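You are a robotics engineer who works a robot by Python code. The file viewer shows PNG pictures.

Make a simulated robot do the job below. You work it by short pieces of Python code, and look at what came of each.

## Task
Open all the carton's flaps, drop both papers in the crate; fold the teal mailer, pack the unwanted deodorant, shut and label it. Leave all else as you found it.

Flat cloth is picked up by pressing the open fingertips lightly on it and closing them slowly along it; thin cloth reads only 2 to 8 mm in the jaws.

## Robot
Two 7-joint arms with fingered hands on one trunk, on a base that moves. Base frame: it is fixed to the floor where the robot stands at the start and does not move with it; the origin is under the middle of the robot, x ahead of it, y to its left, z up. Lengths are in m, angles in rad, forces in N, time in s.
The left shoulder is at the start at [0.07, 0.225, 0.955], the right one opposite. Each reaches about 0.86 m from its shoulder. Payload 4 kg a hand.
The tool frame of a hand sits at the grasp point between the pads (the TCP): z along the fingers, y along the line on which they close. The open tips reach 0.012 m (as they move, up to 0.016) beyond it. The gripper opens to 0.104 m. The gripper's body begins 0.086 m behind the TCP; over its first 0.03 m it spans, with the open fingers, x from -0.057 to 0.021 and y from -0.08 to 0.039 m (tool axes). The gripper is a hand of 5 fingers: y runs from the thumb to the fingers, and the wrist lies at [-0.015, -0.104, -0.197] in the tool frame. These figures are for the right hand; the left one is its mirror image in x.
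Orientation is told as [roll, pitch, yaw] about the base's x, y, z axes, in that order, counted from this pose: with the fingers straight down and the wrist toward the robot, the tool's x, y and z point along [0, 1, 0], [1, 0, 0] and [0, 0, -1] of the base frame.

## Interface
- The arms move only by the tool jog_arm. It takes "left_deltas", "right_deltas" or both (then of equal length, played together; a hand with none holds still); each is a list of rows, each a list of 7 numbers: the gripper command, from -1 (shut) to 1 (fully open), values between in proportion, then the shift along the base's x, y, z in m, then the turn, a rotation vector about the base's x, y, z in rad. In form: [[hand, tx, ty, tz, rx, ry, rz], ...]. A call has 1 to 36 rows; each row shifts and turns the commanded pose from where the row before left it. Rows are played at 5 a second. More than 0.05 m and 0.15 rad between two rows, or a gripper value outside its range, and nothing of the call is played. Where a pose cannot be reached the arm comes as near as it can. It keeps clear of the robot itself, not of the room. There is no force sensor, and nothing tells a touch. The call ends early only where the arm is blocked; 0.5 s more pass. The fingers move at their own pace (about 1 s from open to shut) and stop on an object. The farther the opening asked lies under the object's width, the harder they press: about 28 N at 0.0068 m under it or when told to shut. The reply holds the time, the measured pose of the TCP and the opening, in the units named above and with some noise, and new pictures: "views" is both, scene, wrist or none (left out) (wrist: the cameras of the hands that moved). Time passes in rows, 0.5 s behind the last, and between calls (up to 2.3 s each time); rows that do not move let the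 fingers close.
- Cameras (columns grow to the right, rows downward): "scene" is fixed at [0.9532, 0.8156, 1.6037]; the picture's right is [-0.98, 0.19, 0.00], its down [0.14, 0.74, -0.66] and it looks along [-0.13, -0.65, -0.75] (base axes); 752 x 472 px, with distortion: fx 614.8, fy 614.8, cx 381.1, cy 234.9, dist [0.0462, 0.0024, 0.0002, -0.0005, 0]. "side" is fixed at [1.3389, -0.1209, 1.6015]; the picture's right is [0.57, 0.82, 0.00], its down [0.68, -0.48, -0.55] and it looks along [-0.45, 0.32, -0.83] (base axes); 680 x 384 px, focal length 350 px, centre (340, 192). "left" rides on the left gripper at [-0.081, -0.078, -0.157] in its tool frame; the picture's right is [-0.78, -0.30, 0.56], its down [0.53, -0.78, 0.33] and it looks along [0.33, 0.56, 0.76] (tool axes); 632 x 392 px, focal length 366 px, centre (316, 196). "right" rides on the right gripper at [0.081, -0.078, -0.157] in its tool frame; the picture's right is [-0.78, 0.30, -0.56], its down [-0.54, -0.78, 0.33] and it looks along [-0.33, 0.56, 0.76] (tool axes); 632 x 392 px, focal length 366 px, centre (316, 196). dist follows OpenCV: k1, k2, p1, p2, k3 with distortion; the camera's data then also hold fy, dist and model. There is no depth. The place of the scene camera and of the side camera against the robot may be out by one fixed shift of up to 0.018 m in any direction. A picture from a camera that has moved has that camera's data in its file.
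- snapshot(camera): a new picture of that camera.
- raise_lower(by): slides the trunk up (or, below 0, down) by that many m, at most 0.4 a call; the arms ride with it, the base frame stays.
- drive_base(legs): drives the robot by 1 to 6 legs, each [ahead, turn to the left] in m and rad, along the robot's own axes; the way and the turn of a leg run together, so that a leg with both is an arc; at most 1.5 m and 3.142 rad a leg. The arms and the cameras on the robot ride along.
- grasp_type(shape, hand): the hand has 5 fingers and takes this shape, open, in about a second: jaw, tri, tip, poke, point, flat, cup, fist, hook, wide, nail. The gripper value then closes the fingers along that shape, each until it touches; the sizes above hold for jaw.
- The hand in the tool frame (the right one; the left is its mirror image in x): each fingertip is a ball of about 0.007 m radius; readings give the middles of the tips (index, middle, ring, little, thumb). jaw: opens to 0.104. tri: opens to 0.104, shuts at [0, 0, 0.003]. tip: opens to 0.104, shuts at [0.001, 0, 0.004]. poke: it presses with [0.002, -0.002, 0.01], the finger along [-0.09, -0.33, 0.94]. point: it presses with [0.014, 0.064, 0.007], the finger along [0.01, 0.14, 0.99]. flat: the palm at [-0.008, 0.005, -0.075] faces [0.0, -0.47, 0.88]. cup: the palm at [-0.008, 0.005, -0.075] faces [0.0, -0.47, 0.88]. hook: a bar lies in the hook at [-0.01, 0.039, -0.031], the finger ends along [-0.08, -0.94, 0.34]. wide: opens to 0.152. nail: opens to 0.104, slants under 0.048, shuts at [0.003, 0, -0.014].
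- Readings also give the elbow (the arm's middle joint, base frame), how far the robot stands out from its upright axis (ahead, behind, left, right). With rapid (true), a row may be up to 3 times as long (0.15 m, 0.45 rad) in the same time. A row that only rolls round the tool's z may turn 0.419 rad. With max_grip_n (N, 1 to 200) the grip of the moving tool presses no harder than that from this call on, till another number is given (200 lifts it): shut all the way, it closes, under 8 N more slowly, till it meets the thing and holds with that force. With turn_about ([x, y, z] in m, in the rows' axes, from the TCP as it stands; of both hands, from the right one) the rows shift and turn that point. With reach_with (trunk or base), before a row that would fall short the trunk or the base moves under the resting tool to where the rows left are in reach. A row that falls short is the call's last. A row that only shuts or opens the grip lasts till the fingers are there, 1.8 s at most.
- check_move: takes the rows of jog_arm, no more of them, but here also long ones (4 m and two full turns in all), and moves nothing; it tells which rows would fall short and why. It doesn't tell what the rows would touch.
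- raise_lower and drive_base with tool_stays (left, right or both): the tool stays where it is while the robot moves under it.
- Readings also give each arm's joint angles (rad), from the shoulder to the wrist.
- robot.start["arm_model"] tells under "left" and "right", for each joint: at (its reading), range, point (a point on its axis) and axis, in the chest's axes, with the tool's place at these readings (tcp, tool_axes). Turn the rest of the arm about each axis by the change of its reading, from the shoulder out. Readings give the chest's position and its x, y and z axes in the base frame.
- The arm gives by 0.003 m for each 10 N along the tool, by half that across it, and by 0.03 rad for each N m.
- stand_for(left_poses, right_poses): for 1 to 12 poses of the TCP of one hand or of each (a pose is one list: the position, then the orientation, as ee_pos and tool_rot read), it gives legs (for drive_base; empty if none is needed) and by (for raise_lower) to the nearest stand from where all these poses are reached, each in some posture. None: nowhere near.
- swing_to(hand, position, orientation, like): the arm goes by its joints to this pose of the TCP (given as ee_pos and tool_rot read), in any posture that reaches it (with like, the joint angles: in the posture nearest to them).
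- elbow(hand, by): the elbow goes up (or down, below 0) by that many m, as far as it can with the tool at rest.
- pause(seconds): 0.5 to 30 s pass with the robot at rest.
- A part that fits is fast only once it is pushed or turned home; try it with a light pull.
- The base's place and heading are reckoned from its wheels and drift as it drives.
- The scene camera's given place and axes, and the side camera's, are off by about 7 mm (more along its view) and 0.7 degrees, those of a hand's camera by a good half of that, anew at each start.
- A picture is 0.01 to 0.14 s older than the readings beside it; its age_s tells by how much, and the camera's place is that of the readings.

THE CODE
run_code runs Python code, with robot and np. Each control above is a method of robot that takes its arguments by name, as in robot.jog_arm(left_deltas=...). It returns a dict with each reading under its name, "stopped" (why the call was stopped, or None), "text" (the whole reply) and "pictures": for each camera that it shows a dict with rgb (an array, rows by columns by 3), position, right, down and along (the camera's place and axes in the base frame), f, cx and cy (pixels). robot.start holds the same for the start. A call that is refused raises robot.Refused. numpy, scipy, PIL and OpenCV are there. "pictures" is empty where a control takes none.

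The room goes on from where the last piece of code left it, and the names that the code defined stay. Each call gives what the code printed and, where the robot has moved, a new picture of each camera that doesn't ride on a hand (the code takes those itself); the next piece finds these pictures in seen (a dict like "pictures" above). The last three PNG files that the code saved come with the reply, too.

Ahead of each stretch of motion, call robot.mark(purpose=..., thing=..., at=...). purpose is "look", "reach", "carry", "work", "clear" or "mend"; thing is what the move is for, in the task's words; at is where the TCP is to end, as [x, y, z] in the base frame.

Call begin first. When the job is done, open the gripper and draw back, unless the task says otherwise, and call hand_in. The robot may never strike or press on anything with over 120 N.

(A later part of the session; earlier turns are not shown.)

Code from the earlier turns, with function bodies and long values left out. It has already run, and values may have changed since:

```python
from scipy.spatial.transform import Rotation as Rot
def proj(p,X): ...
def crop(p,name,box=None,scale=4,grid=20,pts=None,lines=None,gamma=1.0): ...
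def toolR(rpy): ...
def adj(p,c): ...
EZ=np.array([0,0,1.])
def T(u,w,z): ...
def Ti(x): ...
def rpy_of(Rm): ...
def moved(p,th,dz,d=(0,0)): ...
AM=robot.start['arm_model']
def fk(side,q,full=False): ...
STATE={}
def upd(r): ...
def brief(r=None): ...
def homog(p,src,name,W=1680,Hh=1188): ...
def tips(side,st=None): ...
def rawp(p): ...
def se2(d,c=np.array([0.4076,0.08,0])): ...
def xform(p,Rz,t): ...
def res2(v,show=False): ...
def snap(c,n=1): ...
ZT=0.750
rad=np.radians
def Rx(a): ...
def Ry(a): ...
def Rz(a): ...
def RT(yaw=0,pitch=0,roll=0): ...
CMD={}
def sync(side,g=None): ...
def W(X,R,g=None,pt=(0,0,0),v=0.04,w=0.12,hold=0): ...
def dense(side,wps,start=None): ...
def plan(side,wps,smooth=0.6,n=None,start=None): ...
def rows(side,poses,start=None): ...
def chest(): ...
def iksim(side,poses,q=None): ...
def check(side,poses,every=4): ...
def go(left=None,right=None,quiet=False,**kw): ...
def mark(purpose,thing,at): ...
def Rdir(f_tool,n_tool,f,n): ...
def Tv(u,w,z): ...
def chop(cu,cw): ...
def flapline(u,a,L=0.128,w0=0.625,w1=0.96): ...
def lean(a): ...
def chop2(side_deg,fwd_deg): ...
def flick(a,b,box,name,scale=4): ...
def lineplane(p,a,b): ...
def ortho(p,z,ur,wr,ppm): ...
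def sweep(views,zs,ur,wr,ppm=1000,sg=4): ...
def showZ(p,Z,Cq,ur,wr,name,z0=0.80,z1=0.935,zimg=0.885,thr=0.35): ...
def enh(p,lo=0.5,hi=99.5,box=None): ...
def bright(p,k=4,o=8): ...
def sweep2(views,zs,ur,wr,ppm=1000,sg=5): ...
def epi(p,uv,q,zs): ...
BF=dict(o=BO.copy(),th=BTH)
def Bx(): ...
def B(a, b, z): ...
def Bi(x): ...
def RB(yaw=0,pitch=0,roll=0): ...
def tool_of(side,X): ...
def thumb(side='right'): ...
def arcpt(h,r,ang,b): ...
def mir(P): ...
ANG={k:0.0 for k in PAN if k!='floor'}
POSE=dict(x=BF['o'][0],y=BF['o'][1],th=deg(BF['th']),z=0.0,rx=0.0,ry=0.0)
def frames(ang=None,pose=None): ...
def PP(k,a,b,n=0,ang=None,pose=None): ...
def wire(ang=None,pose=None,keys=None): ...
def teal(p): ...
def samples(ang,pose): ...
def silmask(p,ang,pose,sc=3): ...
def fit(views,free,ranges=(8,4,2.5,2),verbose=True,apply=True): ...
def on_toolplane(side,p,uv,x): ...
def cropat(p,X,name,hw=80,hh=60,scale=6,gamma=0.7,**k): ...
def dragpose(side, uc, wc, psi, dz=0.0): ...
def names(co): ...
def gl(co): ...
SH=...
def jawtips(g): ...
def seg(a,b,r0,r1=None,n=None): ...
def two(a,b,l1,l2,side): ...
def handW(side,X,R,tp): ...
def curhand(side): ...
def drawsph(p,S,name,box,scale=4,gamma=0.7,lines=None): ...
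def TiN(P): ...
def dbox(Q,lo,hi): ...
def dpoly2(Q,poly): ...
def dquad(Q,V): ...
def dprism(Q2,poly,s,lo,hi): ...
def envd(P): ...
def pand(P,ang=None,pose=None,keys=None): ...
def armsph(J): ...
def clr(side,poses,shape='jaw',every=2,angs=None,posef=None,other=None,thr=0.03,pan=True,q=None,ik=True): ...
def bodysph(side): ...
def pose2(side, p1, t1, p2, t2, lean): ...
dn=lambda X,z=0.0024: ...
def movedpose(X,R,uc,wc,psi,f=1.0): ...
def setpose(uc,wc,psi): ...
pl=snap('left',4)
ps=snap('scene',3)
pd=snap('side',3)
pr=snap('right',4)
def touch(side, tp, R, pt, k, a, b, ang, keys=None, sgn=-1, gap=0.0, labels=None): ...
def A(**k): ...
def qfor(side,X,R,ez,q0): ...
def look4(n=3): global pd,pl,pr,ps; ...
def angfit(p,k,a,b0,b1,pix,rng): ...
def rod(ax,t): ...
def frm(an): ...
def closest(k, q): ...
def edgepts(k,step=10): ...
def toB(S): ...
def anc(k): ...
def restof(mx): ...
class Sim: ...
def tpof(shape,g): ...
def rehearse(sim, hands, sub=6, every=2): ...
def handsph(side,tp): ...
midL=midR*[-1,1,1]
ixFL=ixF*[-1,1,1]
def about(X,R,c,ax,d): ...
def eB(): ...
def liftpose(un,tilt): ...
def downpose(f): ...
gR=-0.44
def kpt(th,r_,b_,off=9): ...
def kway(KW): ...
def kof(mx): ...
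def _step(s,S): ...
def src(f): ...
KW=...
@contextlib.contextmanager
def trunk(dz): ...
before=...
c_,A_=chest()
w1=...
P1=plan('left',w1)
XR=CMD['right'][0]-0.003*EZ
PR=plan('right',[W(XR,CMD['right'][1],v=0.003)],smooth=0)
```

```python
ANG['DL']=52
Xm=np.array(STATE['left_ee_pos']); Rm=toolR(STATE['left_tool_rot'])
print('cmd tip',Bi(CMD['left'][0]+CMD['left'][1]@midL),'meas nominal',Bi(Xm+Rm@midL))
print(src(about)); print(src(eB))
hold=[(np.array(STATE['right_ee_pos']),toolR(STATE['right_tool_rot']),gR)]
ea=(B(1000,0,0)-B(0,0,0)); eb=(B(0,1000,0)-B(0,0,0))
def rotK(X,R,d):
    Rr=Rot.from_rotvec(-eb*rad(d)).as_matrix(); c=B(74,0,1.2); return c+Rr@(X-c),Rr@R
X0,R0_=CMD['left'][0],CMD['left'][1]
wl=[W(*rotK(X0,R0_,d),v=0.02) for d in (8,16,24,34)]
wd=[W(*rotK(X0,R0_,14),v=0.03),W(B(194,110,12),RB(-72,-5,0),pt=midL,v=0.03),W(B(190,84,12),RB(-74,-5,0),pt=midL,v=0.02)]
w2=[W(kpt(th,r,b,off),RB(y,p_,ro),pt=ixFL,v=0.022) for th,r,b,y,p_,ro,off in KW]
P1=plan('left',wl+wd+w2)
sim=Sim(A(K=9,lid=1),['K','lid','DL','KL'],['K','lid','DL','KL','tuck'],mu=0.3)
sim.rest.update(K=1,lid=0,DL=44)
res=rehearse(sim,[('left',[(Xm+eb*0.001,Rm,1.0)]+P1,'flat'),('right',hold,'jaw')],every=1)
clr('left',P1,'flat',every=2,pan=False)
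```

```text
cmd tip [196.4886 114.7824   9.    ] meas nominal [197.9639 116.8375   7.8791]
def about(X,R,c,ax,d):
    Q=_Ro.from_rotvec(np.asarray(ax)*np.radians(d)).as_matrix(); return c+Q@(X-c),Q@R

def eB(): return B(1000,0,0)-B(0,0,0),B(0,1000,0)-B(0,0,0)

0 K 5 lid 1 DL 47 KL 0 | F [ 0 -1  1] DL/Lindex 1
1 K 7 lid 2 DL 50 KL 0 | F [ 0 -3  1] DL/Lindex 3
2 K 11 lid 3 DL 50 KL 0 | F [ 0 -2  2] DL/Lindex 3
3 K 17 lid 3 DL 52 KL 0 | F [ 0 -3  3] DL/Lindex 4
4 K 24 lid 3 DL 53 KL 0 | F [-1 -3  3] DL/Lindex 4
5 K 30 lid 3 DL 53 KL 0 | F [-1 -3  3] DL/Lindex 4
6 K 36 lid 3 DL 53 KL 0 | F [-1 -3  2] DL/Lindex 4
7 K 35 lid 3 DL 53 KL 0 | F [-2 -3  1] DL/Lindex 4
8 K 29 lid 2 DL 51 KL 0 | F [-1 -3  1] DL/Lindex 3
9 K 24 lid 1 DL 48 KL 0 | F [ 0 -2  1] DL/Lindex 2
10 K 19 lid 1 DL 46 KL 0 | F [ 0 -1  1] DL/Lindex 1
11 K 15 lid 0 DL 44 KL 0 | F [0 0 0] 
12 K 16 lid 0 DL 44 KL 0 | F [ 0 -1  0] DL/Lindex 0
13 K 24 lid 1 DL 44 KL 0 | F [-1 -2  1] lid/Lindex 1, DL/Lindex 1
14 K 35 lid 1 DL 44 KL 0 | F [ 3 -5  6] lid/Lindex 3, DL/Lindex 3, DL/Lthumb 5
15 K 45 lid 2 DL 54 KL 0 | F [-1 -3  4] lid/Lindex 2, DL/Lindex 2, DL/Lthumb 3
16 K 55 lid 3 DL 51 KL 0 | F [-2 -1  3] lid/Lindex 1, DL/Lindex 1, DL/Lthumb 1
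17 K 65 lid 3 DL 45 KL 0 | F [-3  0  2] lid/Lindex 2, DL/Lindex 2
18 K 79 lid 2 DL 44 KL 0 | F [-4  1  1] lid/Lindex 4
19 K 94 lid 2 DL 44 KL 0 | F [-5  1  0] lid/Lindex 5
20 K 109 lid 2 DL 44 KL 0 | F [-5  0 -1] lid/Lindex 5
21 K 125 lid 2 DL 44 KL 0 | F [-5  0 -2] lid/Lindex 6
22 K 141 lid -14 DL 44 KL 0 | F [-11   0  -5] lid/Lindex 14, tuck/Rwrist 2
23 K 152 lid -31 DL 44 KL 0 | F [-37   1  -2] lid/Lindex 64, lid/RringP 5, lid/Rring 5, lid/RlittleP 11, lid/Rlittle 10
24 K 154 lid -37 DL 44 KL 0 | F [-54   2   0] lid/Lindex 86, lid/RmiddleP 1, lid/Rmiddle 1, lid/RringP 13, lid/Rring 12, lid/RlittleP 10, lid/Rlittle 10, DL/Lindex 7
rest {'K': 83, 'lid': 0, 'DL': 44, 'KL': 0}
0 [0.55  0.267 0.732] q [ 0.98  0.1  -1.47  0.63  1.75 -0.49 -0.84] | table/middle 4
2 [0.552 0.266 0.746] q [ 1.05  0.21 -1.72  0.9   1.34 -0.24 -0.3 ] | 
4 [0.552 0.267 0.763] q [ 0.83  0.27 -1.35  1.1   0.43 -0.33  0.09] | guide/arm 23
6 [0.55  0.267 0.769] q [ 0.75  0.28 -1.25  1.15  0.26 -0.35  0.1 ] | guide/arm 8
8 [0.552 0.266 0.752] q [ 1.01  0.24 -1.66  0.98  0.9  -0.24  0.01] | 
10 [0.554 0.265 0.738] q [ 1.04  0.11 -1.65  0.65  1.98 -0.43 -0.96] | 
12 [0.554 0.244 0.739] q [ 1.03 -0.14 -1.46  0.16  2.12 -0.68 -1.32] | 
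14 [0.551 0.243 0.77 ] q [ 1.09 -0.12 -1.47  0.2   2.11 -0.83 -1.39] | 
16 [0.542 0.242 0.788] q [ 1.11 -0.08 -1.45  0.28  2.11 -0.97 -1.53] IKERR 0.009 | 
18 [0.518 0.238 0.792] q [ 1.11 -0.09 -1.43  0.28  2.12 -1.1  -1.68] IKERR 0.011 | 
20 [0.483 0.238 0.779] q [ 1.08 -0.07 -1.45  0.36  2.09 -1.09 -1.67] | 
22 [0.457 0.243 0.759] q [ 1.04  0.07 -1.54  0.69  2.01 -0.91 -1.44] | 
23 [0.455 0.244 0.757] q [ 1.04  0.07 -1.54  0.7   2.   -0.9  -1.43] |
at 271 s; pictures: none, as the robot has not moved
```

```python
Xi=Bi(CMD['left'][0]+CMD['left'][1]@ixFL); print('index cmd',Xi)
SHL=iksim('left',[(Xm,Rm,1)])[0][1]; print([Ti(p).round(3) for p in SHL]); shL=SHL[1]
print('now sh->wrist',np.linalg.norm(SHL[5]-shL), (SHL[5]-Xm)@Rm)
WRL=(SHL[5]-Xm)@Rm
Sfl,Lfl=handsph('left',SH['flat'])
tipmask=np.linalg.norm(Sfl[:,:3]-ixFL,axis=1)<0.016
def evalK(th,r,b,y,p,ro,off=8.4,DL=46):
    R=RB(y,p,ro); X=kpt(th,r,b,off)-R@ixFL; Pw=X+Sfl[:,:3]@R.T
    D=pand(Pw,A(K=th,lid=1,DL=DL),None,['K','lid','DL','KL','L1','L3']); D['t']=Pw[:,2]-ZT
    best=(9,'')
    for k,d in D.items():
        d=d-Sfl[:,3]; d=np.where(tipmask&(k in('K','lid')),9,d); j=d.argmin()
        if d[j]<best[0]: best=(d[j],k+'/'+Lfl[j])
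    return best[0]*1e3,best[1],np.linalg.norm(X+R@WRL-shL)
for th in (16,30,45,60,80,100,120,145):
    out=[]
    for r in (72,80,90,100):
        for y in (-100,-90,-80,-70,-60):
            for p in (-15,-5,5):
                for ro in (-15,0,15):
                    c,l,d=evalK(th,r,93,y,p,ro)
                    if d<0.632: out.append((round(c,1),l,round(d,3),r,y,p,ro))
    out.sort(reverse=True); print(th,len(out)); 
    for o in [o for o in out if o[6]==0][:5]: print('    ',o)
```

```text
index cmd [171.4173 116.7625  14.6249]
[array([0.03 , 0.554, 1.242]), array([0.045, 0.622, 1.242]), array([0.127, 0.613, 1.186]), array([0.315, 0.57 , 1.058]), array([0.389, 0.522, 1.008]), array([0.523, 0.388, 0.916]), array([0.536, 0.353, 0.875])]
now sh->wrist 0.623993267784731 [ 0.0149 -0.1045 -0.1972]
16 57
     (np.float64(-4.9), 'DL/index', np.float64(0.602), 72, -60, 5, 0)
     (np.float64(-5.6), 'DL/index', np.float64(0.632), 80, -70, -15, 0)
     (np.float64(-5.9), 'DL/index', np.float64(0.618), 100, -60, -15, 0)
     (np.float64(-6.0), 'DL/index', np.float64(0.613), 90, -60, -15, 0)
     (np.float64(-6.2), 'DL/index', np.float64(0.608), 80, -60, -15, 0)
30 76
     (np.float64(-5.7), 'DL/index', np.float64(0.624), 100, -70, -15, 0)
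     (np.float64(-5.9), 'DL/index', np.float64(0.62), 90, -70, -15, 0)
     (np.float64(-6.0), 'DL/index', np.float64(0.585), 72, -60, -5, 0)
     (np.float64(-6.1), 'DL/index', np.float64(0.617), 80, -70, -15, 0)
     (np.float64(-6.3), 'K/index', np.float64(0.614), 72, -70, -15, 0)
45 102
     (np.float64(-4.2), 'DL/index', np.float64(0.63), 90, -80, -15, 0)
     (np.float64(-4.4), 'DL/index', np.float64(0.628), 80, -80, -15, 0)
     (np.float64(-4.6), 'DL/index', np.float64(0.627), 72, -80, -15, 0)
     (np.float64(-5.7), 'DL/index', np.float64(0.625), 100, -80, -5, 0)
     (np.float64(-5.9), 'DL/index', np.float64(0.623), 90, -80, -5, 0)
60 119
     (np.float64(-3.6), 'DL/index', np.float64(0.608), 90, -80, -15, 0)
     (np.float64(-3.8), 'DL/index', np.float64(0.609), 80, -80, -15, 0)
     (np.float64(-3.9), 'DL/index', np.float64(0.609), 72, -80, -15, 0)
     (np.float64(-4.7), 'DL/index', np.float64(0.63), 80, -90, 5, 0)
     (np.float64(-4.7), 'DL/index', np.float64(0.601), 90, -80, -5, 0)
80 145
     (np.float64(1.2), 'DL/thumb', np.float64(0.63), 100, -100, 5, 0)
     (np.float64(-0.2), 'DL/index', np.float64(0.616), 80, -90, -15, 0)
     (np.float64(-0.3), 'DL/index', np.float64(0.619), 72, -90, -15, 0)
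     (np.float64(-0.7), 'DL/index', np.float64(0.609), 72, -90, -5, 0)
     (np.float64(-0.8), 'DL/thumb', np.float64(0.61), 100, -90, -15, 0)
100 165
     (np.float64(4.4), 'DL/index', np.float64(0.6), 100, -100, 5, 0)
     (np.float64(4.3), 'DL/index', np.float64(0.605), 90, -100, 5, 0)
     (np.float64(4.1), 'DL/index', np.float64(0.61), 80, -100, 5, 0)
     (np.float64(4.0), 'DL/index', np.float64(0.614), 72, -100, 5, 0)
     (np.float64(4.0), 'DL/index', np.float64(0.605), 100, -100, -5, 0)
120 171
     (np.float64(6.1), 'DL/index', np.float64(0.576), 100, -100, 5, 0)
     (np.float64(5.9), 'DL/index', np.float64(0.584), 90, -100, 5, 0)
     (np.float64(5.8), 'DL/index', np.float64(0.591), 80, -100, 5, 0)
     (np.float64(5.7), 'DL/index', np.float64(0.597), 72, -100, 5, 0)
     (np.float64(5.3), 'DL/index', np.float64(0.581), 100, -100, -5, 0)
145 176
     (np.float64(6.4), 'DL/index', np.float64(0.532), 100, -90, 5, 0)
     (np.float64(6.3), 'DL/index', np.float64(0.541), 90, -90, 5, 0)
     (np.float64(6.1), 'DL/index', np.float64(0.55), 80, -90, 5, 0)
     (np.float64(6.0), 'lid/middle', np.float64(0.56), 100, -100, 5, 0)
     (np.float64(6.0), 'DL/index', np.float64(0.557), 72, -90, 5, 0)
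at 271 s; pictures: none, as the robot has not moved
```

```python
def kw(L,v=0.022): return [W(kpt(th,r,b,off),RB(y,p_,ro),pt=ixFL,v=v) for th,r,b,y,p_,ro,off in L]
# index now: r 98.3, at K=7.7 off=-0.2
LIFT=[(20,98,116,-68,-7,0,0),(32,98,116,-69,-9,0,0),(44,98,116,-70,-10,0,0)]
DOWN=[(18,100,114,-67,-12,0,4),(15,100,108,-66,-12,0,12),(15,100,90,-64,-12,0,14)]
UP=[(30,96,90,-68,-12,0,13),(45,90,91,-76,-12,0,12),(62,85,92,-85,-11,0,10),(80,81,93,-94,-8,0,9),(100,78,93,-100,-4,0,9),(120,76,93,-100,0,0,9),(140,74,93,-100,2,0,9)]
P1=plan('left',kw(LIFT,0.024)+kw(DOWN,0.024)+kw(UP))
sim=Sim(A(K=9,lid=1),['K','lid','DL','KL'],['K','lid','DL','KL','tuck'],mu=0.3)
sim.rest.update(K=1,lid=0,DL=44)
res=rehearse(sim,[('left',[(Xm+eb*0.001,Rm,1.0)]+P1,'flat'),('right',hold,'jaw')],every=1)
clr('left',P1,'flat',every=2,angs=res[1:],thr=0.04,other=bodysph('right'))
```

```text
0 K 5 lid 1 DL 47 KL 0 | F [ 0 -1  1] DL/Lindex 1
1 K 8 lid 2 DL 51 KL 0 | F [-1 -3  1] DL/Lindex 4
2 K 16 lid 3 DL 53 KL 0 | F [ 0 -4  3] DL/Lindex 5
3 K 29 lid 3 DL 53 KL 0 | F [-1 -4  3] DL/Lindex 5
4 K 36 lid 3 DL 53 KL 0 | F [-1 -4  3] DL/Lindex 5
5 K 30 lid 2 DL 50 KL 0 | F [-1 -4  1] DL/Lindex 4
6 K 20 lid 1 DL 45 KL 0 | F [ 0 -1  1] DL/Lindex 1
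7 K 16 lid 0 DL 44 KL 0 | F [0 0 0] 
8 K 23 lid 1 DL 44 KL 0 | F [-1 -2  1] lid/Lindex 1, DL/Lindex 1
9 K 35 lid 3 DL 44 KL 0 | F [-1 -2  2] lid/Lindex 2, DL/Lindex 2
10 K 46 lid 3 DL 44 KL 0 | F [-2 -1  2] lid/Lindex 2, DL/Lindex 2
11 K 58 lid 2 DL 44 KL 0 | F [-2 -2  3] lid/Lindex 2, DL/Lindex 2, DL/Lthumb 1
12 K 69 lid 2 DL 49 KL 0 | F [-3 -1  2] lid/Lindex 2, DL/Lindex 2, DL/Lthumb 1
13 K 81 lid 2 DL 45 KL 0 | F [-4  0  1] lid/Lindex 4
14 K 96 lid 2 DL 44 KL 0 | F [-5  0  0] lid/Lindex 5
15 K 111 lid 2 DL 44 KL 0 | F [-5  0 -1] lid/Lindex 5
16 K 127 lid 1 DL 44 KL 0 | F [-5  0 -2] lid/Lindex 6
17 K 137 lid -9 DL 44 KL 0 | F [-10   0  -4] lid/Lindex 12, tuck/Rwrist 1
18 K 139 lid -12 DL 44 KL 0 | F [-10   0  -5] lid/Lindex 13, tuck/Rwrist 2
rest {'K': 73, 'lid': 0, 'DL': 44, 'KL': 0}
0 [0.55  0.266 0.733] q [ 0.98  0.1  -1.46  0.62  1.76 -0.51 -0.85] | table/middle 5, cflapR/arm 38, lid/middle 4, DL/index -0
2 [0.539 0.265 0.761] q [ 1.    0.22 -1.51  0.85  1.71 -0.46 -0.71] | lid/index 4, DL/index -1
4 [0.539 0.262 0.756] q [ 0.97  0.21 -1.47  0.84  1.74 -0.43 -0.79] | cflapR/arm 36, lid/index 3, DL/index -0
6 [0.55  0.246 0.723] q [ 0.9   0.05 -1.33  0.55  1.86 -0.43 -1.06] | table/middle 7, guide/arm 34, cflapR/arm 38, KL/thumb 4, lid/index 0, DL/index 0
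8 [0.543 0.237 0.745] q [ 0.94  0.08 -1.36  0.64  1.84 -0.48 -1.02] | KL/thumb 8, lid/index -0, DL/index -0
10 [0.532 0.241 0.773] q [ 0.98  0.1  -1.31  0.65  1.89 -0.69 -1.21] | lid/index -0, DL/index -0
12 [0.515 0.244 0.79 ] q [ 1.04  0.08 -1.34  0.63  1.9  -0.88 -1.3 ] | K/index 6, lid/index -0, DL/thumb -0
14 [0.484 0.246 0.796] q [ 1.07  0.12 -1.45  0.81  1.8  -0.9  -1.15] | K/index 2, lid/index -1, DL/index 4
16 [0.456 0.249 0.784] q [ 1.07  0.16 -1.53  0.96  1.71 -0.85 -0.99] | K/index 2, lid/index -1, DL/index 4, other/index 37
17 [0.454 0.249 0.783] q [ 1.07  0.16 -1.54  0.97  1.71 -0.84 -0.98] | K/index 2, lid/index -2, DL/index 4, other/index 35
at 271 s; pictures: none, as the robot has not moved
```

```python
LIFT=[(20,98,117,-68,-7,0,0),(33,98,117.5,-69,-9,0,0),(47,98,117.5,-71,-10,0,0)]
P1=plan('left',kw(LIFT,0.02))
mark('work','back wall of the teal mailer',P1[-1][0])
r=go(left=P1)
look4()
ANG.update(K=38,DL=55,lid=3)
fit([ps,pd,pr,pl],['x','y','th','K','lid','DL'],ranges=(14,8,4,2.5,2))
print([Bi(x).round(0) for x in tips('left')])
crop(pl,'c.png',None,1.6,0,lines=wire(),gamma=0.7)
crop(ps,'a.png',(60,60,420,300),3,0,lines=wire(),gamma=0.7)
```

```text
left at T [0.5282 0.2688 0.7781] err mm [ 1.2  2.8 -2.8] rot err [-0.002 -0.007 -0.   ] gap 0.0 elbow [0.334 0.634 1.077] q [1.035, 0.291, -1.555, 0.997, 1.705, -0.428, -0.665]
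t 273.5 chest z 1.2412
n {'FL': 17, 'FR': 19, 'KR': 14, 'R1': 11, 'L3': 54, 'R3': 79, 'K': 1, 'KL': 19, 'L1': 12, 'DL': 4, 'tuck': 2, 'floor': 12, 'F': 12, 'lid': 2} med res 0.4
{'x': 0.9469, 'y': -0.1272, 'th': 11.8, 'K': 18.2, 'lid': 23.6, 'DL': 73.4} centre T [0.3903 0.0629 0.    ]
[array([140., 130.,  67.]), array([166., 126.,  65.]), array([183., 144.,  69.]), array([194., 174.,  75.]), array([100., 158.,  85.])]
at 274 s; pictures: scene, side, c.png, a.png
```

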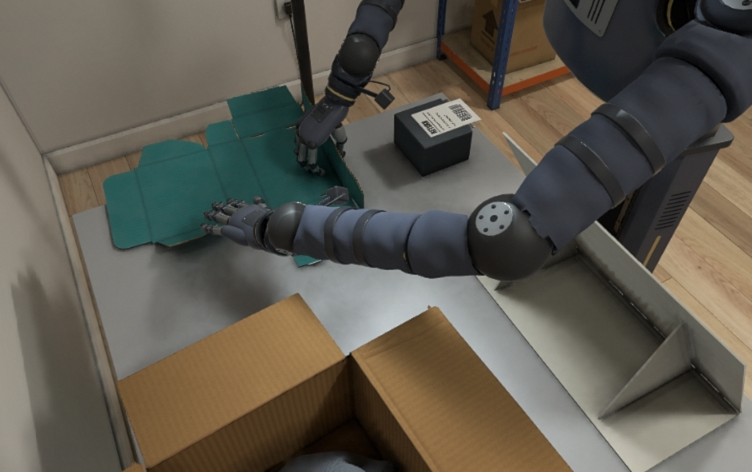

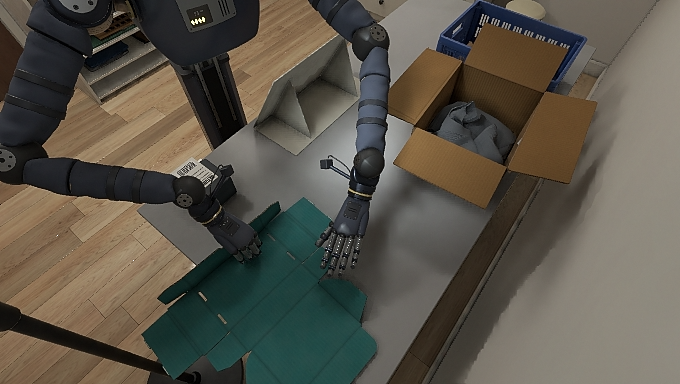

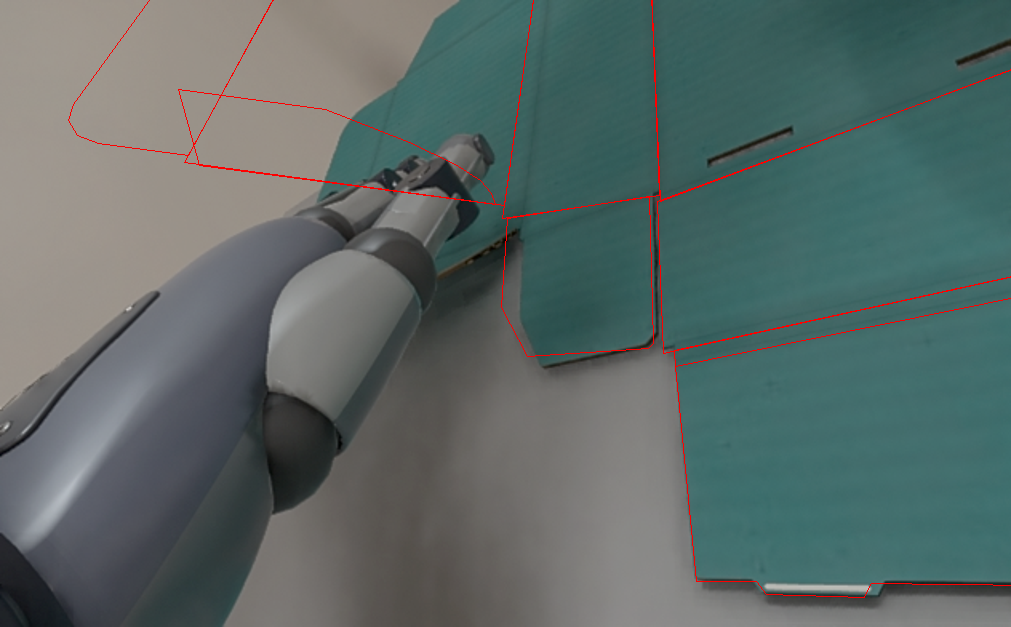

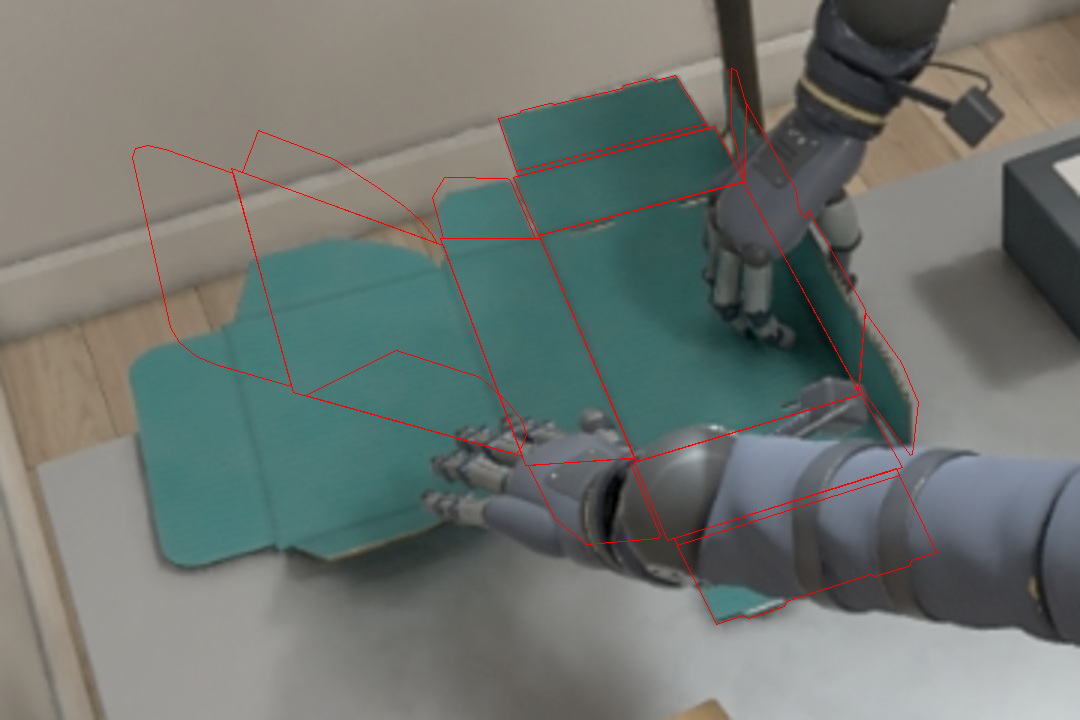

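```python
ANG.update(K=2,lid=0,DL=35)
fit([ps,pd,pr,pl],['x','y','th','K','lid','DL'],ranges=(10,6,4,2.5,2))
fit([ps,pd,pr,pl],['x','y','th','K','lid','DL','F'])
print([Bi(x).round(1) for x in tips('left')]); print([Bi(x).round(1) for x in tips('right')])
brief()
crop(pl,'c.png',None,1.6,0,lines=wire(),gamma=0.7)
crop(pr,'b.png',None,1.6,0,lines=wire(),gamma=0.7)
crop(ps,'a.png',(60,60,420,300),3,0,lines=wire(),gamma=0.7)
```

```text
n {'FL': 17, 'FR': 19, 'KR': 36, 'R1': 10, 'L3': 54, 'R3': 79, 'lid': 14, 'DL': 61, 'DR': 68, 'tuck': 114, 'K': 3, 'KL': 34, 'L1': 12, 'floor': 12, 'F': 12} med res 0.38
{'x': 0.9468, 'y': -0.1272, 'th': 11.8, 'K': 3.7, 'lid': -3.8, 'DL': 34.6} centre T [0.3903 0.0629 0.    ]
n {'F': 59, 'FL': 49, 'FR': 35, 'KR': 36, 'R1': 11, 'L3': 55, 'R3': 79, 'lid': 13, 'DL': 61, 'DR': 68, 'tuck': 114, 'K': 3, 'KL': 34, 'L1': 13, 'floor': 12} med res 0.38
{'x': 0.9468, 'y': -0.1273, 'th': 11.9, 'K': 3.7, 'lid': -3.7, 'DL': 34.5, 'F': 91.1} centre T [0.3902 0.0628 0.    ]
[array([140.2, 129.8,  67.3]), array([165.8, 126. ,  65.2]), array([183.4, 143.7,  69.5]), array([193.9, 174.4,  74.6]), array([100.1, 158. ,  85.2])]
[array([-43.1,  58.2,  11.6]), array([-38.7,  43. ,  11.1]), array([-36.3,  27. ,  14.1]), array([-30.1,  12.8,  25.5]), array([-81.2,  43.5,  12.2])]
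left tcp [1.0197 0.1097 0.7781] T [0.5282 0.2688 0.7781] rot [0.005, -0.18, -0.991] gap 0.0 elbowT [0.3342 0.6336 1.0772] q [1.035, 0.291, -1.555, 0.997, 1.705, -0.428, -0.665]
right tcp [ 0.88   -0.091   0.7641] T [0.3367 0.1167 0.7641] rot [0.004, 0.04, 0.447] gap 0.0283 elbowT [ 0.0167 -0.0951  1.0722] q [0.618, 0.935, -1.278, 1.848, 0.461, -0.775, 0.801]
t 273.5 base [0.4076, 0.0799, 0.068] chest z 1.2412
at 274 s; pictures: c.png, b.png, a.png
```

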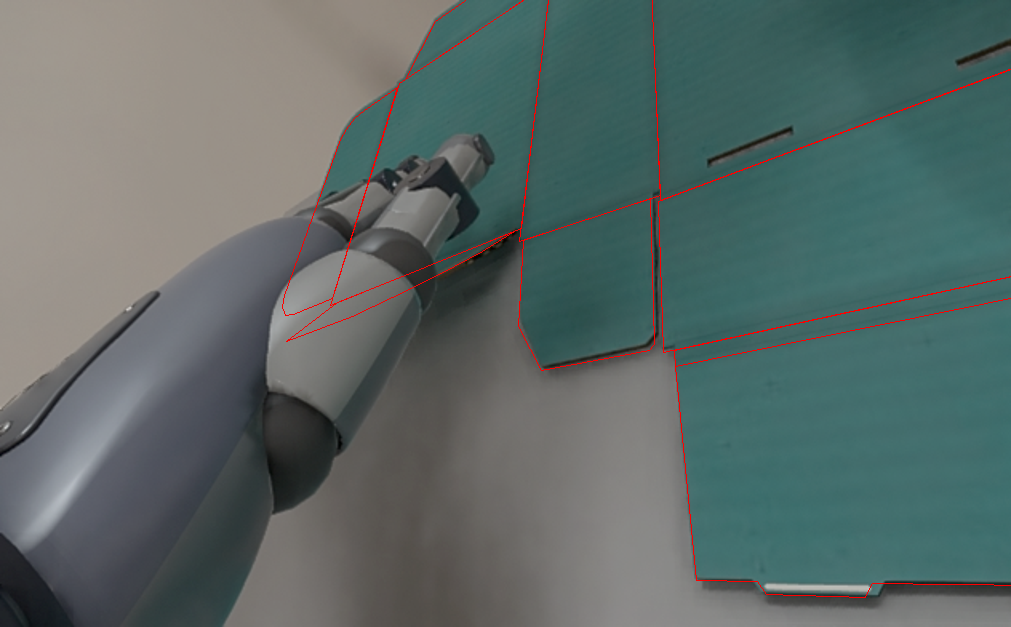

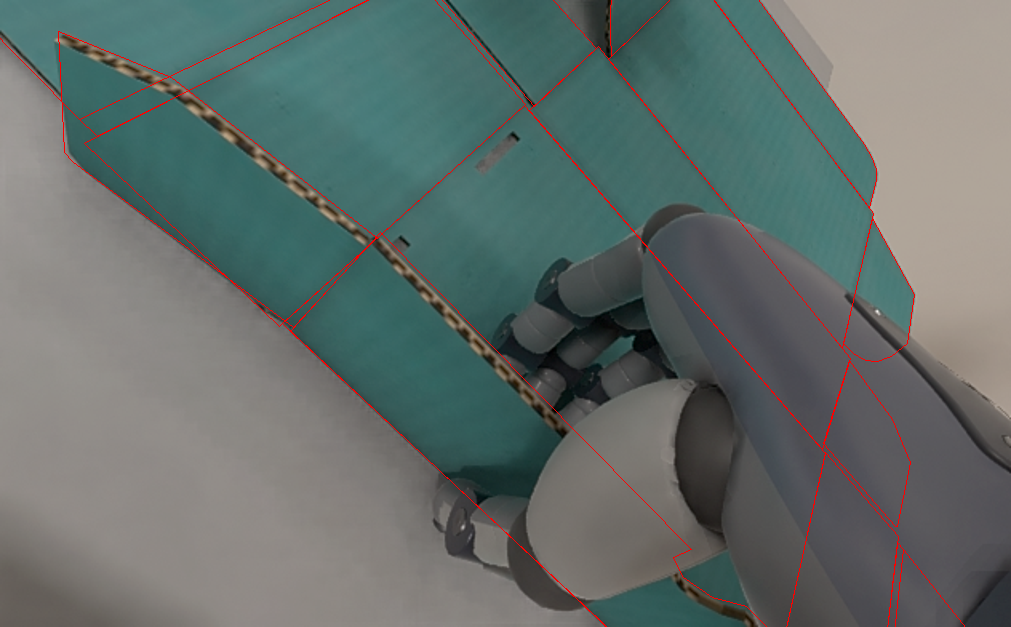

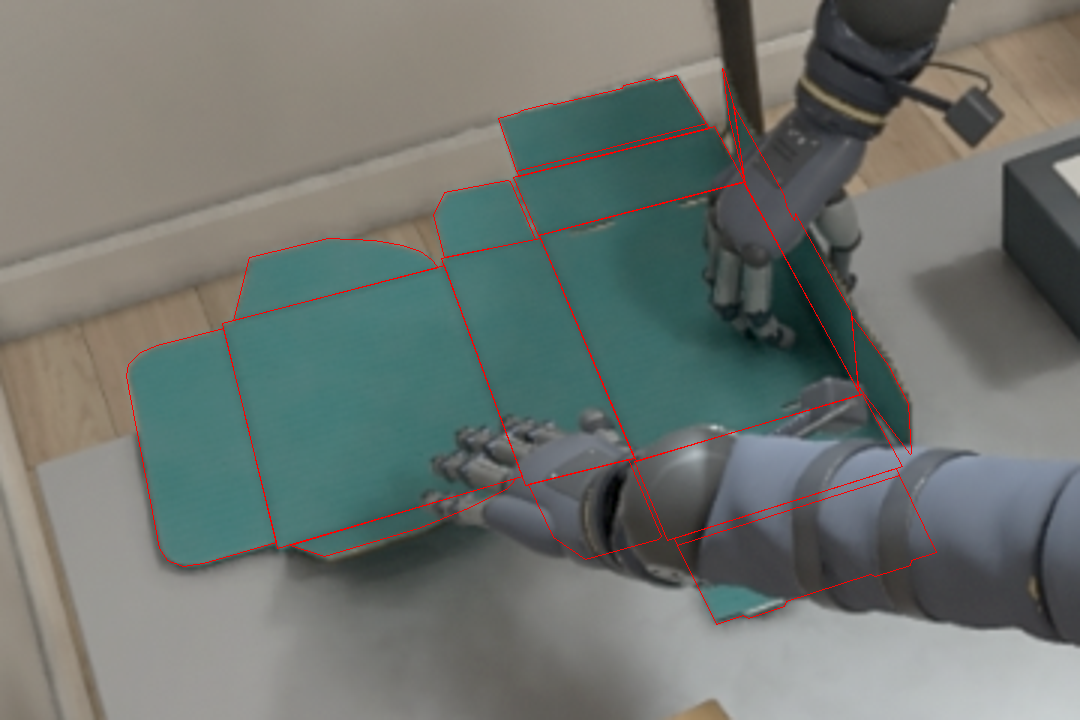

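```python
sync('left',1.0); oldR=[CMD['right'][0].copy(),CMD['right'][1].copy()]; sync('right',gR)
piv=B(-44,50,0)
def dragpose(d,z,a=200,b=106,yaw=-72,pitch=14):
    X,R=about(B(a,b,z),RB(yaw,pitch),piv,EZ,d); return X,R
wd=[W(*dragpose(-1,30),pt=midL,v=0.03),W(*dragpose(1,15),pt=midL,v=0.02)]+[W(*dragpose(d,15),pt=midL,v=0.022) for d in (7,13,19.5)]
Pd_=plan('left',wd)
print(len(Pd_))
clr('left',Pd_,'flat',every=1,thr=0.04)
S_,L_=handW('left',dragpose(0,15)[0]-dragpose(0,15)[1]@midL,dragpose(0,15)[1],SH['flat'])
D=pand(S_[:,:3],None,None,['DL','lid','KL'])
for k in D:
    d=D[k]-S_[:,3]; print(k,{l:round(float(d[L_==l].min()*1e3),1) for l in set(L_) if d[L_==l].min()<0.012})
```

```text
11
0 [0.529 0.268 0.778] q [ 1.04  0.28 -1.56  0.98  1.71 -0.44 -0.67] | 
1 [0.536 0.266 0.78 ] q [ 1.08  0.23 -1.58  0.9   1.7  -0.52 -0.65] | 
2 [0.545 0.262 0.782] q [ 1.13  0.13 -1.6   0.75  1.72 -0.65 -0.67] | 
3 [0.555 0.257 0.784] q [ 1.16 -0.04 -1.59  0.47  1.76 -0.79 -0.78] | 
4 [0.562 0.254 0.783] q [ 1.17 -0.16 -1.6   0.27  1.76 -0.87 -0.83] IKERR 0.008 | DL/ring 7
5 [0.559 0.261 0.775] q [ 1.16 -0.15 -1.62  0.27  1.74 -0.87 -0.78] IKERR 0.007 | lid/middle 8, DL/ring -6
6 [0.547 0.276 0.772] q [ 1.17 -0.03 -1.69  0.51  1.67 -0.82 -0.54] | DL/middle -7
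7 [0.533 0.292 0.772] q [ 1.2   0.1  -1.77  0.78  1.58 -0.75 -0.25] | 
8 [0.518 0.307 0.772] q [ 1.23  0.19 -1.85  0.96  1.47 -0.71  0.  ] | 
9 [0.508 0.316 0.772] q [ 1.25  0.23 -1.89  1.06  1.4  -0.69  0.17] | 
10 [0.505 0.317 0.772] q [ 1.26  0.24 -1.89  1.08  1.38 -0.69  0.2 ] | 
DL {np.str_('middle'): -0.9, np.str_('index'): 5.3, np.str_('ringP'): 5.6, np.str_('little'): -2.9, np.str_('middleP'): 9.8, np.str_('ring'): -4.0}
lid {np.str_('middle'): 1.3, np.str_('index'): 10.3}
KL {}
at 274 s; pictures: none, as the robot has not moved
```

```python
def dragpose(d,z,a=188,b=105,yaw=-66,pitch=17,roll=9):
    X,R=about(B(a,b,z),RB(yaw,pitch,roll),piv,EZ,d); return X,R
wd=[W(*dragpose(-1,28),pt=midL,v=0.03),W(*dragpose(0.5,15),pt=midL,v=0.02)]+[W(*dragpose(d,14.5),pt=midL,v=0.02) for d in (7,13,19.5)]
Pd_=plan('left',wd)
X_,R_=dragpose(0,14.5); S_,L_=handW('left',X_-R_@midL,R_,SH['flat'])
D=pand(S_[:,:3],None,None,['DL','lid','KL'])
for k in D:
    d=D[k]-S_[:,3]; print(k,{str(l):round(float(d[L_==l].min()*1e3),1) for l in set(L_) if d[L_==l].min()<0.012})
o=iksim('left',Pd_); print(max(x[2] for x in o))
if max(x[2] for x in o)<0.002:
    PR=plan('right',[W(CMD['right'][0]+0.004*EZ,CMD['right'][1],v=0.003)],smooth=0)
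    mark('mend','teal mailer blank',Pd_[-1][0])
    r=go(left=Pd_,right=PR)
    look4()
    old=dict(POSE); Xc,_=about(np.array([POSE['x'],POSE['y'],ZT]),np.eye(3),piv,EZ,18); POSE.update(x=Xc[0],y=Xc[1],th=POSE['th']+18); ANG['F']=84
    crop(ps,'a.png',(60,60,420,300),3,0,lines=wire(),gamma=0.7)
    crop(pl,'c.png',None,1.6,0,lines=wire(),gamma=0.7)
```

```text
DL {'middle': -0.8, 'index': 4.3, 'little': 4.1, 'ring': -0.9}
lid {'middle': 0.8, 'index': 6.6}
KL {}
0.00014163750472054762
left at T [0.4879 0.3063 0.7786] err mm [ 0.3 -1.5  2.7] rot err [-0.004 -0.002  0.002] gap 0.0 elbow [0.356 0.599 1.121] q [1.21, 0.194, -1.801, 1.175, 1.018, -0.909, 0.496]
right at T [0.3355 0.1172 0.7647] err mm [-1.3  0.1 -3.4] rot err [-0.004  0.007 -0.001] gap 0.028 elbow [ 0.015 -0.091  1.074] q [0.62, 0.935, -1.279, 1.85, 0.466, -0.782, 0.799]
t 277.2 chest z 1.2416
at 277 s; pictures: scene, side, a.png, c.png
```

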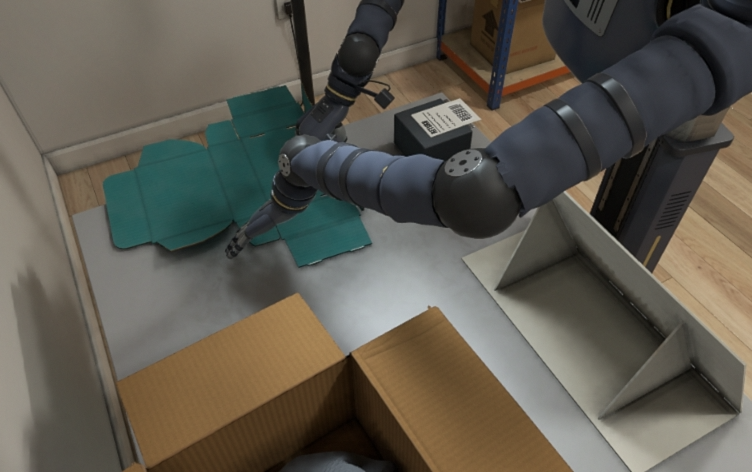

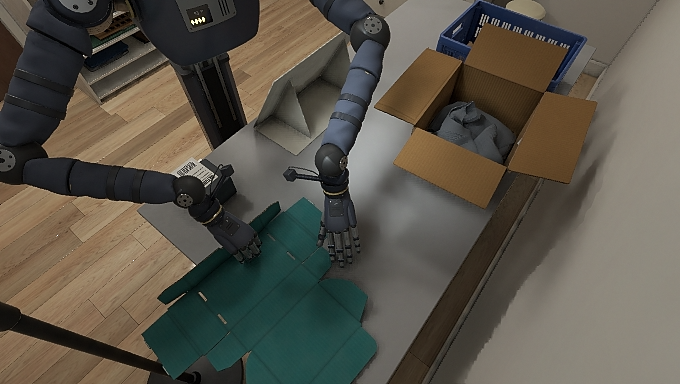

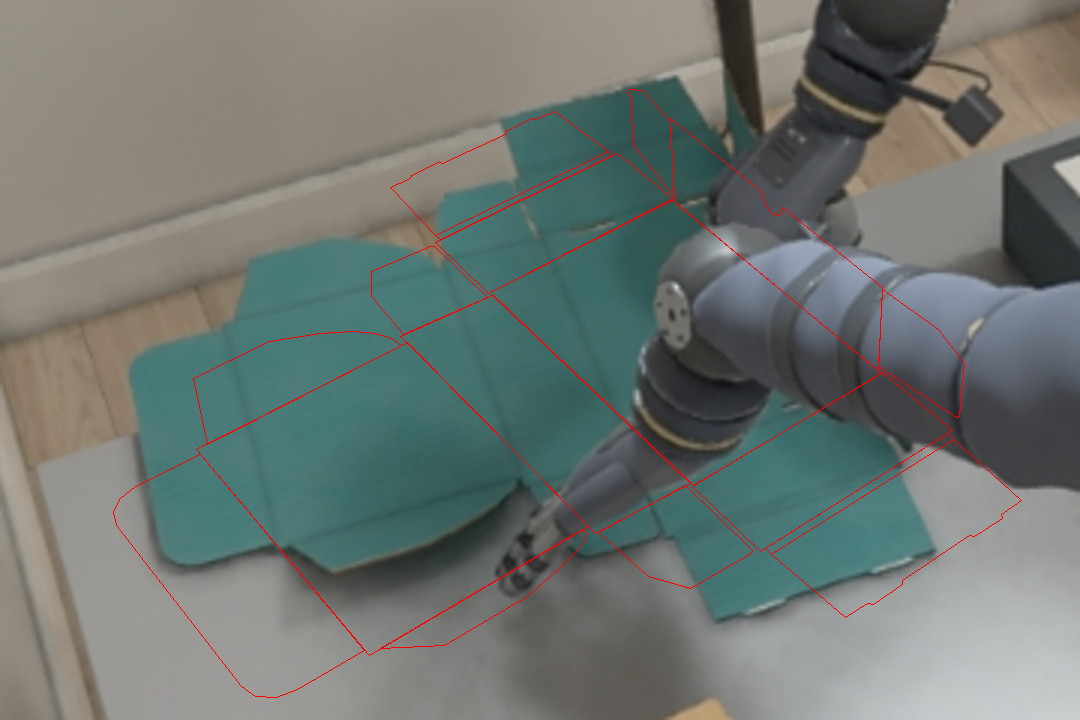

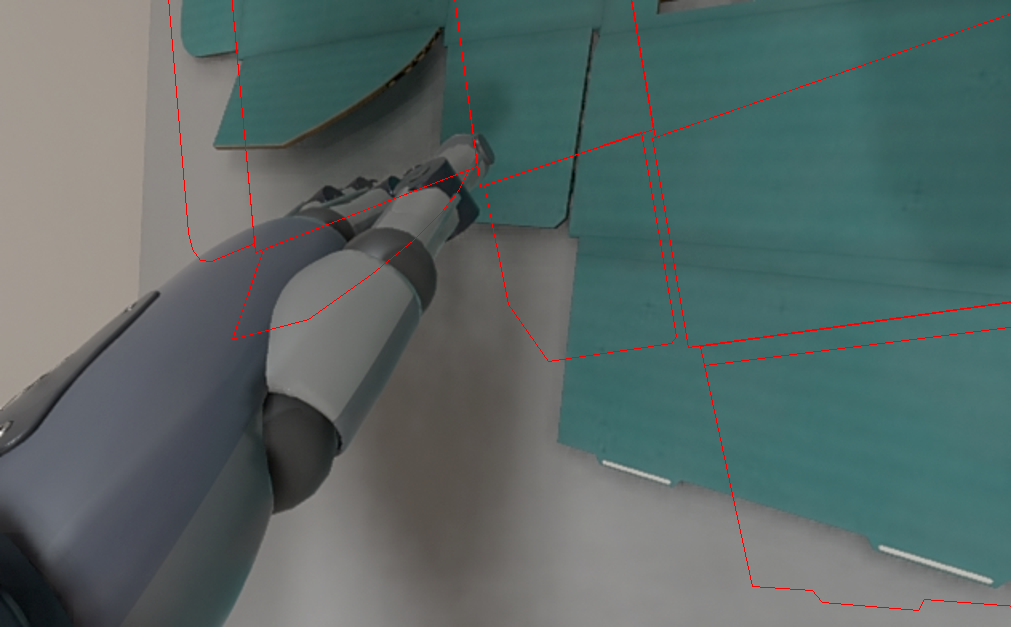

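```python
POSE.update(old); ANG.update(F=90,DL=25)
fit([ps,pd,pr,pl],['x','y','th','K','lid','DL','F'],ranges=(8,4,2.5,2))
CMD['right']=[oldR[0]+0.004*EZ,oldR[1],gR]; sync('left',1.0)
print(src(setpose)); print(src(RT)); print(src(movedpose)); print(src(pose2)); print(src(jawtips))
print(Bi(CMD['right'][0]),Bi(STATE['right_ee_pos'])); print([Bi(x).round(1) for x in tips('left')])
print(AM['left']['range'],AM['right']['range'])
```

```text
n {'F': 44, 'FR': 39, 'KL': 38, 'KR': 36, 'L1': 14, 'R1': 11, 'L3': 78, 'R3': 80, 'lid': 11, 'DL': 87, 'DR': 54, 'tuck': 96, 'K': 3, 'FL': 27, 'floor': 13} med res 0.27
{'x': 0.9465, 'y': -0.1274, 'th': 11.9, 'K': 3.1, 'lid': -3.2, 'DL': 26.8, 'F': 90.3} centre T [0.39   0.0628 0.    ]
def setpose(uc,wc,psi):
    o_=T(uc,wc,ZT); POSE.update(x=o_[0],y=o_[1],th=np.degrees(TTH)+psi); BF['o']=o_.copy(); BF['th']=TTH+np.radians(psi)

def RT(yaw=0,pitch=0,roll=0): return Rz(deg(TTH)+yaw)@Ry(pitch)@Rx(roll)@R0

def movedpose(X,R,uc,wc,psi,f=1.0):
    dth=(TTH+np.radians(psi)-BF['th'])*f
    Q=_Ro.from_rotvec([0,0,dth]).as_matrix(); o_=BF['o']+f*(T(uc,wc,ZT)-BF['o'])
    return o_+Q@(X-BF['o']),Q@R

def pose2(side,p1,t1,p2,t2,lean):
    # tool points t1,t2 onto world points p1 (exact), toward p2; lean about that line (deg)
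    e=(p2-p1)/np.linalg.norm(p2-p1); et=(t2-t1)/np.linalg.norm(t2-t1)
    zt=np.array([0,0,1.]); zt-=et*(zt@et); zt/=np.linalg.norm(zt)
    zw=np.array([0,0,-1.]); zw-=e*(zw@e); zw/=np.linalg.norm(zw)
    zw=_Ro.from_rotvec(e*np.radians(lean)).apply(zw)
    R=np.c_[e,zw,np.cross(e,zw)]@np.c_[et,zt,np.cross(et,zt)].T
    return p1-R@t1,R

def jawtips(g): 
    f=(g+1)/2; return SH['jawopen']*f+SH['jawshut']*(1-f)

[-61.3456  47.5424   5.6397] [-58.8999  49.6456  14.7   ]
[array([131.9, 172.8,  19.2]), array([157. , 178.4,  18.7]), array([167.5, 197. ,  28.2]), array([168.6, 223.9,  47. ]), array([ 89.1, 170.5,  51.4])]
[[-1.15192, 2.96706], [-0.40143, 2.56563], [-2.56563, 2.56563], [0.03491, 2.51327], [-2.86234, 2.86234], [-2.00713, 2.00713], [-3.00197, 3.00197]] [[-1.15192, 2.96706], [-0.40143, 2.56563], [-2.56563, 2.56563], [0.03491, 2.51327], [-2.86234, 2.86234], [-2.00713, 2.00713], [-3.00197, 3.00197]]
at 277 s; pictures: none, as the robot has not moved
```

```python
def Bp(uc,wc,psi,a,b,z):
    c,s=np.cos(rad(psi)),np.sin(rad(psi)); return T(uc+(a*c-b*s)/1e3,wc+(a*s+b*c)/1e3,ZT+z/1e3)
NP=(0.368,0.075,14)
Rp=RB(12,0)
PR1=plan('right',[W(B(-64,47,17),RB(13,2),g=gR,v=0.012),W(B(-74.5,46,20),Rp,g=-0.86,v=0.008,hold=2)],smooth=0.3)
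PR1+=[(PR1[-1][0],PR1[-1][1],-1.0)]*2
PR2=plan('right',[W(Bp(*NP,-74,46,50)*0.5+0.5*B(-74,46,50),RT(11,3),v=0.02),W(Bp(*NP,-68,46,80),RT(14,7),v=0.02)],start=PR1[-1])
PL=plan('left',[W(Bp(*NP,190,192,24),RT(14-80,2,-6),pt=midL,v=0.03)])
print(len(PR1),len(PR2),len(PL))
clr('right',PR1+PR2,'jaw',every=3,pan=False,thr=0.05); clr('left',PL,'flat',every=2,pan=True,thr=0.05)
```

```text
7 6 6
0 [0.332 0.115 0.759] q [ 0.62  0.93 -1.29  1.84  0.47 -0.78  0.79] | table/middle -4
3 [0.321 0.115 0.77 ] q [ 0.56  0.98 -1.25  1.92  0.35 -0.78  0.89] | 
6 [0.32  0.115 0.77 ] q [ 0.55  0.98 -1.25  1.92  0.34 -0.78  0.9 ] | 
9 [0.304 0.109 0.799] q [ 0.63  1.06 -1.27  2.01  0.51 -0.81  0.79] | 
12 [0.291 0.103 0.83 ] q [ 0.72  1.12 -1.29  2.08  0.69 -0.88  0.66] | 
0 [0.487 0.31  0.778] q [ 1.21  0.22 -1.8   1.2   1.02 -0.9   0.49] | 
2 [0.469 0.355 0.77 ] q [ 1.17  0.45 -1.79  1.39  1.06 -0.69  0.36] | 
4 [0.452 0.397 0.76 ] q [ 1.12  0.63 -1.8   1.46  1.33 -0.46  0.  ] | cflapR/wrist 37, cflapN/arm 42
5 [0.451 0.4   0.76 ] q [ 1.12  0.64 -1.8   1.46  1.37 -0.44 -0.05] | cflapR/wrist 37, cflapN/arm 38
at 277 s; pictures: none, as the robot has not moved
```

```python
mark('mend','teal mailer blank',PR2[-1][0])
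r=go(left=PL,right=PR1+PR2)
oldBF=dict(BF); setpose(*NP); POSE.update(z=0.050,ry=8); ANG.update(F=84,K=5,lid=0,DL=26)
look4()
print([Bi(x).round(1) for x in tips('right')])
crop(ps,'a.png',(60,60,420,300),3,0,lines=wire(),gamma=0.7)
crop(pl,'c.png',None,1.6,0,lines=wire(),gamma=0.7)
crop(pd,'b.png',(130,150,430,384),3,0,lines=wire(),gamma=0.7)
```

```text
left at T [0.4509 0.3993 0.7587] err mm [ 0.1 -0.6 -1. ] rot err [ 0.005  0.001 -0.005] gap 0.0 elbow [0.329 0.741 1.116] q [1.122, 0.641, -1.803, 1.473, 1.358, -0.449, -0.037]
right at T [0.2886 0.1023 0.8285] err mm [-1.9 -1.5 -1.5] rot err [-0.001 -0.003 -0.004] gap 0.0058 elbow [-0.014 -0.125  1.122] q [0.691, 1.124, -1.264, 2.098, 0.674, -0.892, 0.672]
t 280.9 chest z 1.2404
[array([-60.6,  49.5,  74.1]), array([-63.7,  33.7,  76.5]), array([-65.2,  19. ,  77.3]), array([-62.5,   2.9,  89.9]), array([-72.6,  47.7,  78.9])]
at 281 s; pictures: scene, side, a.png, c.png, b.png
```

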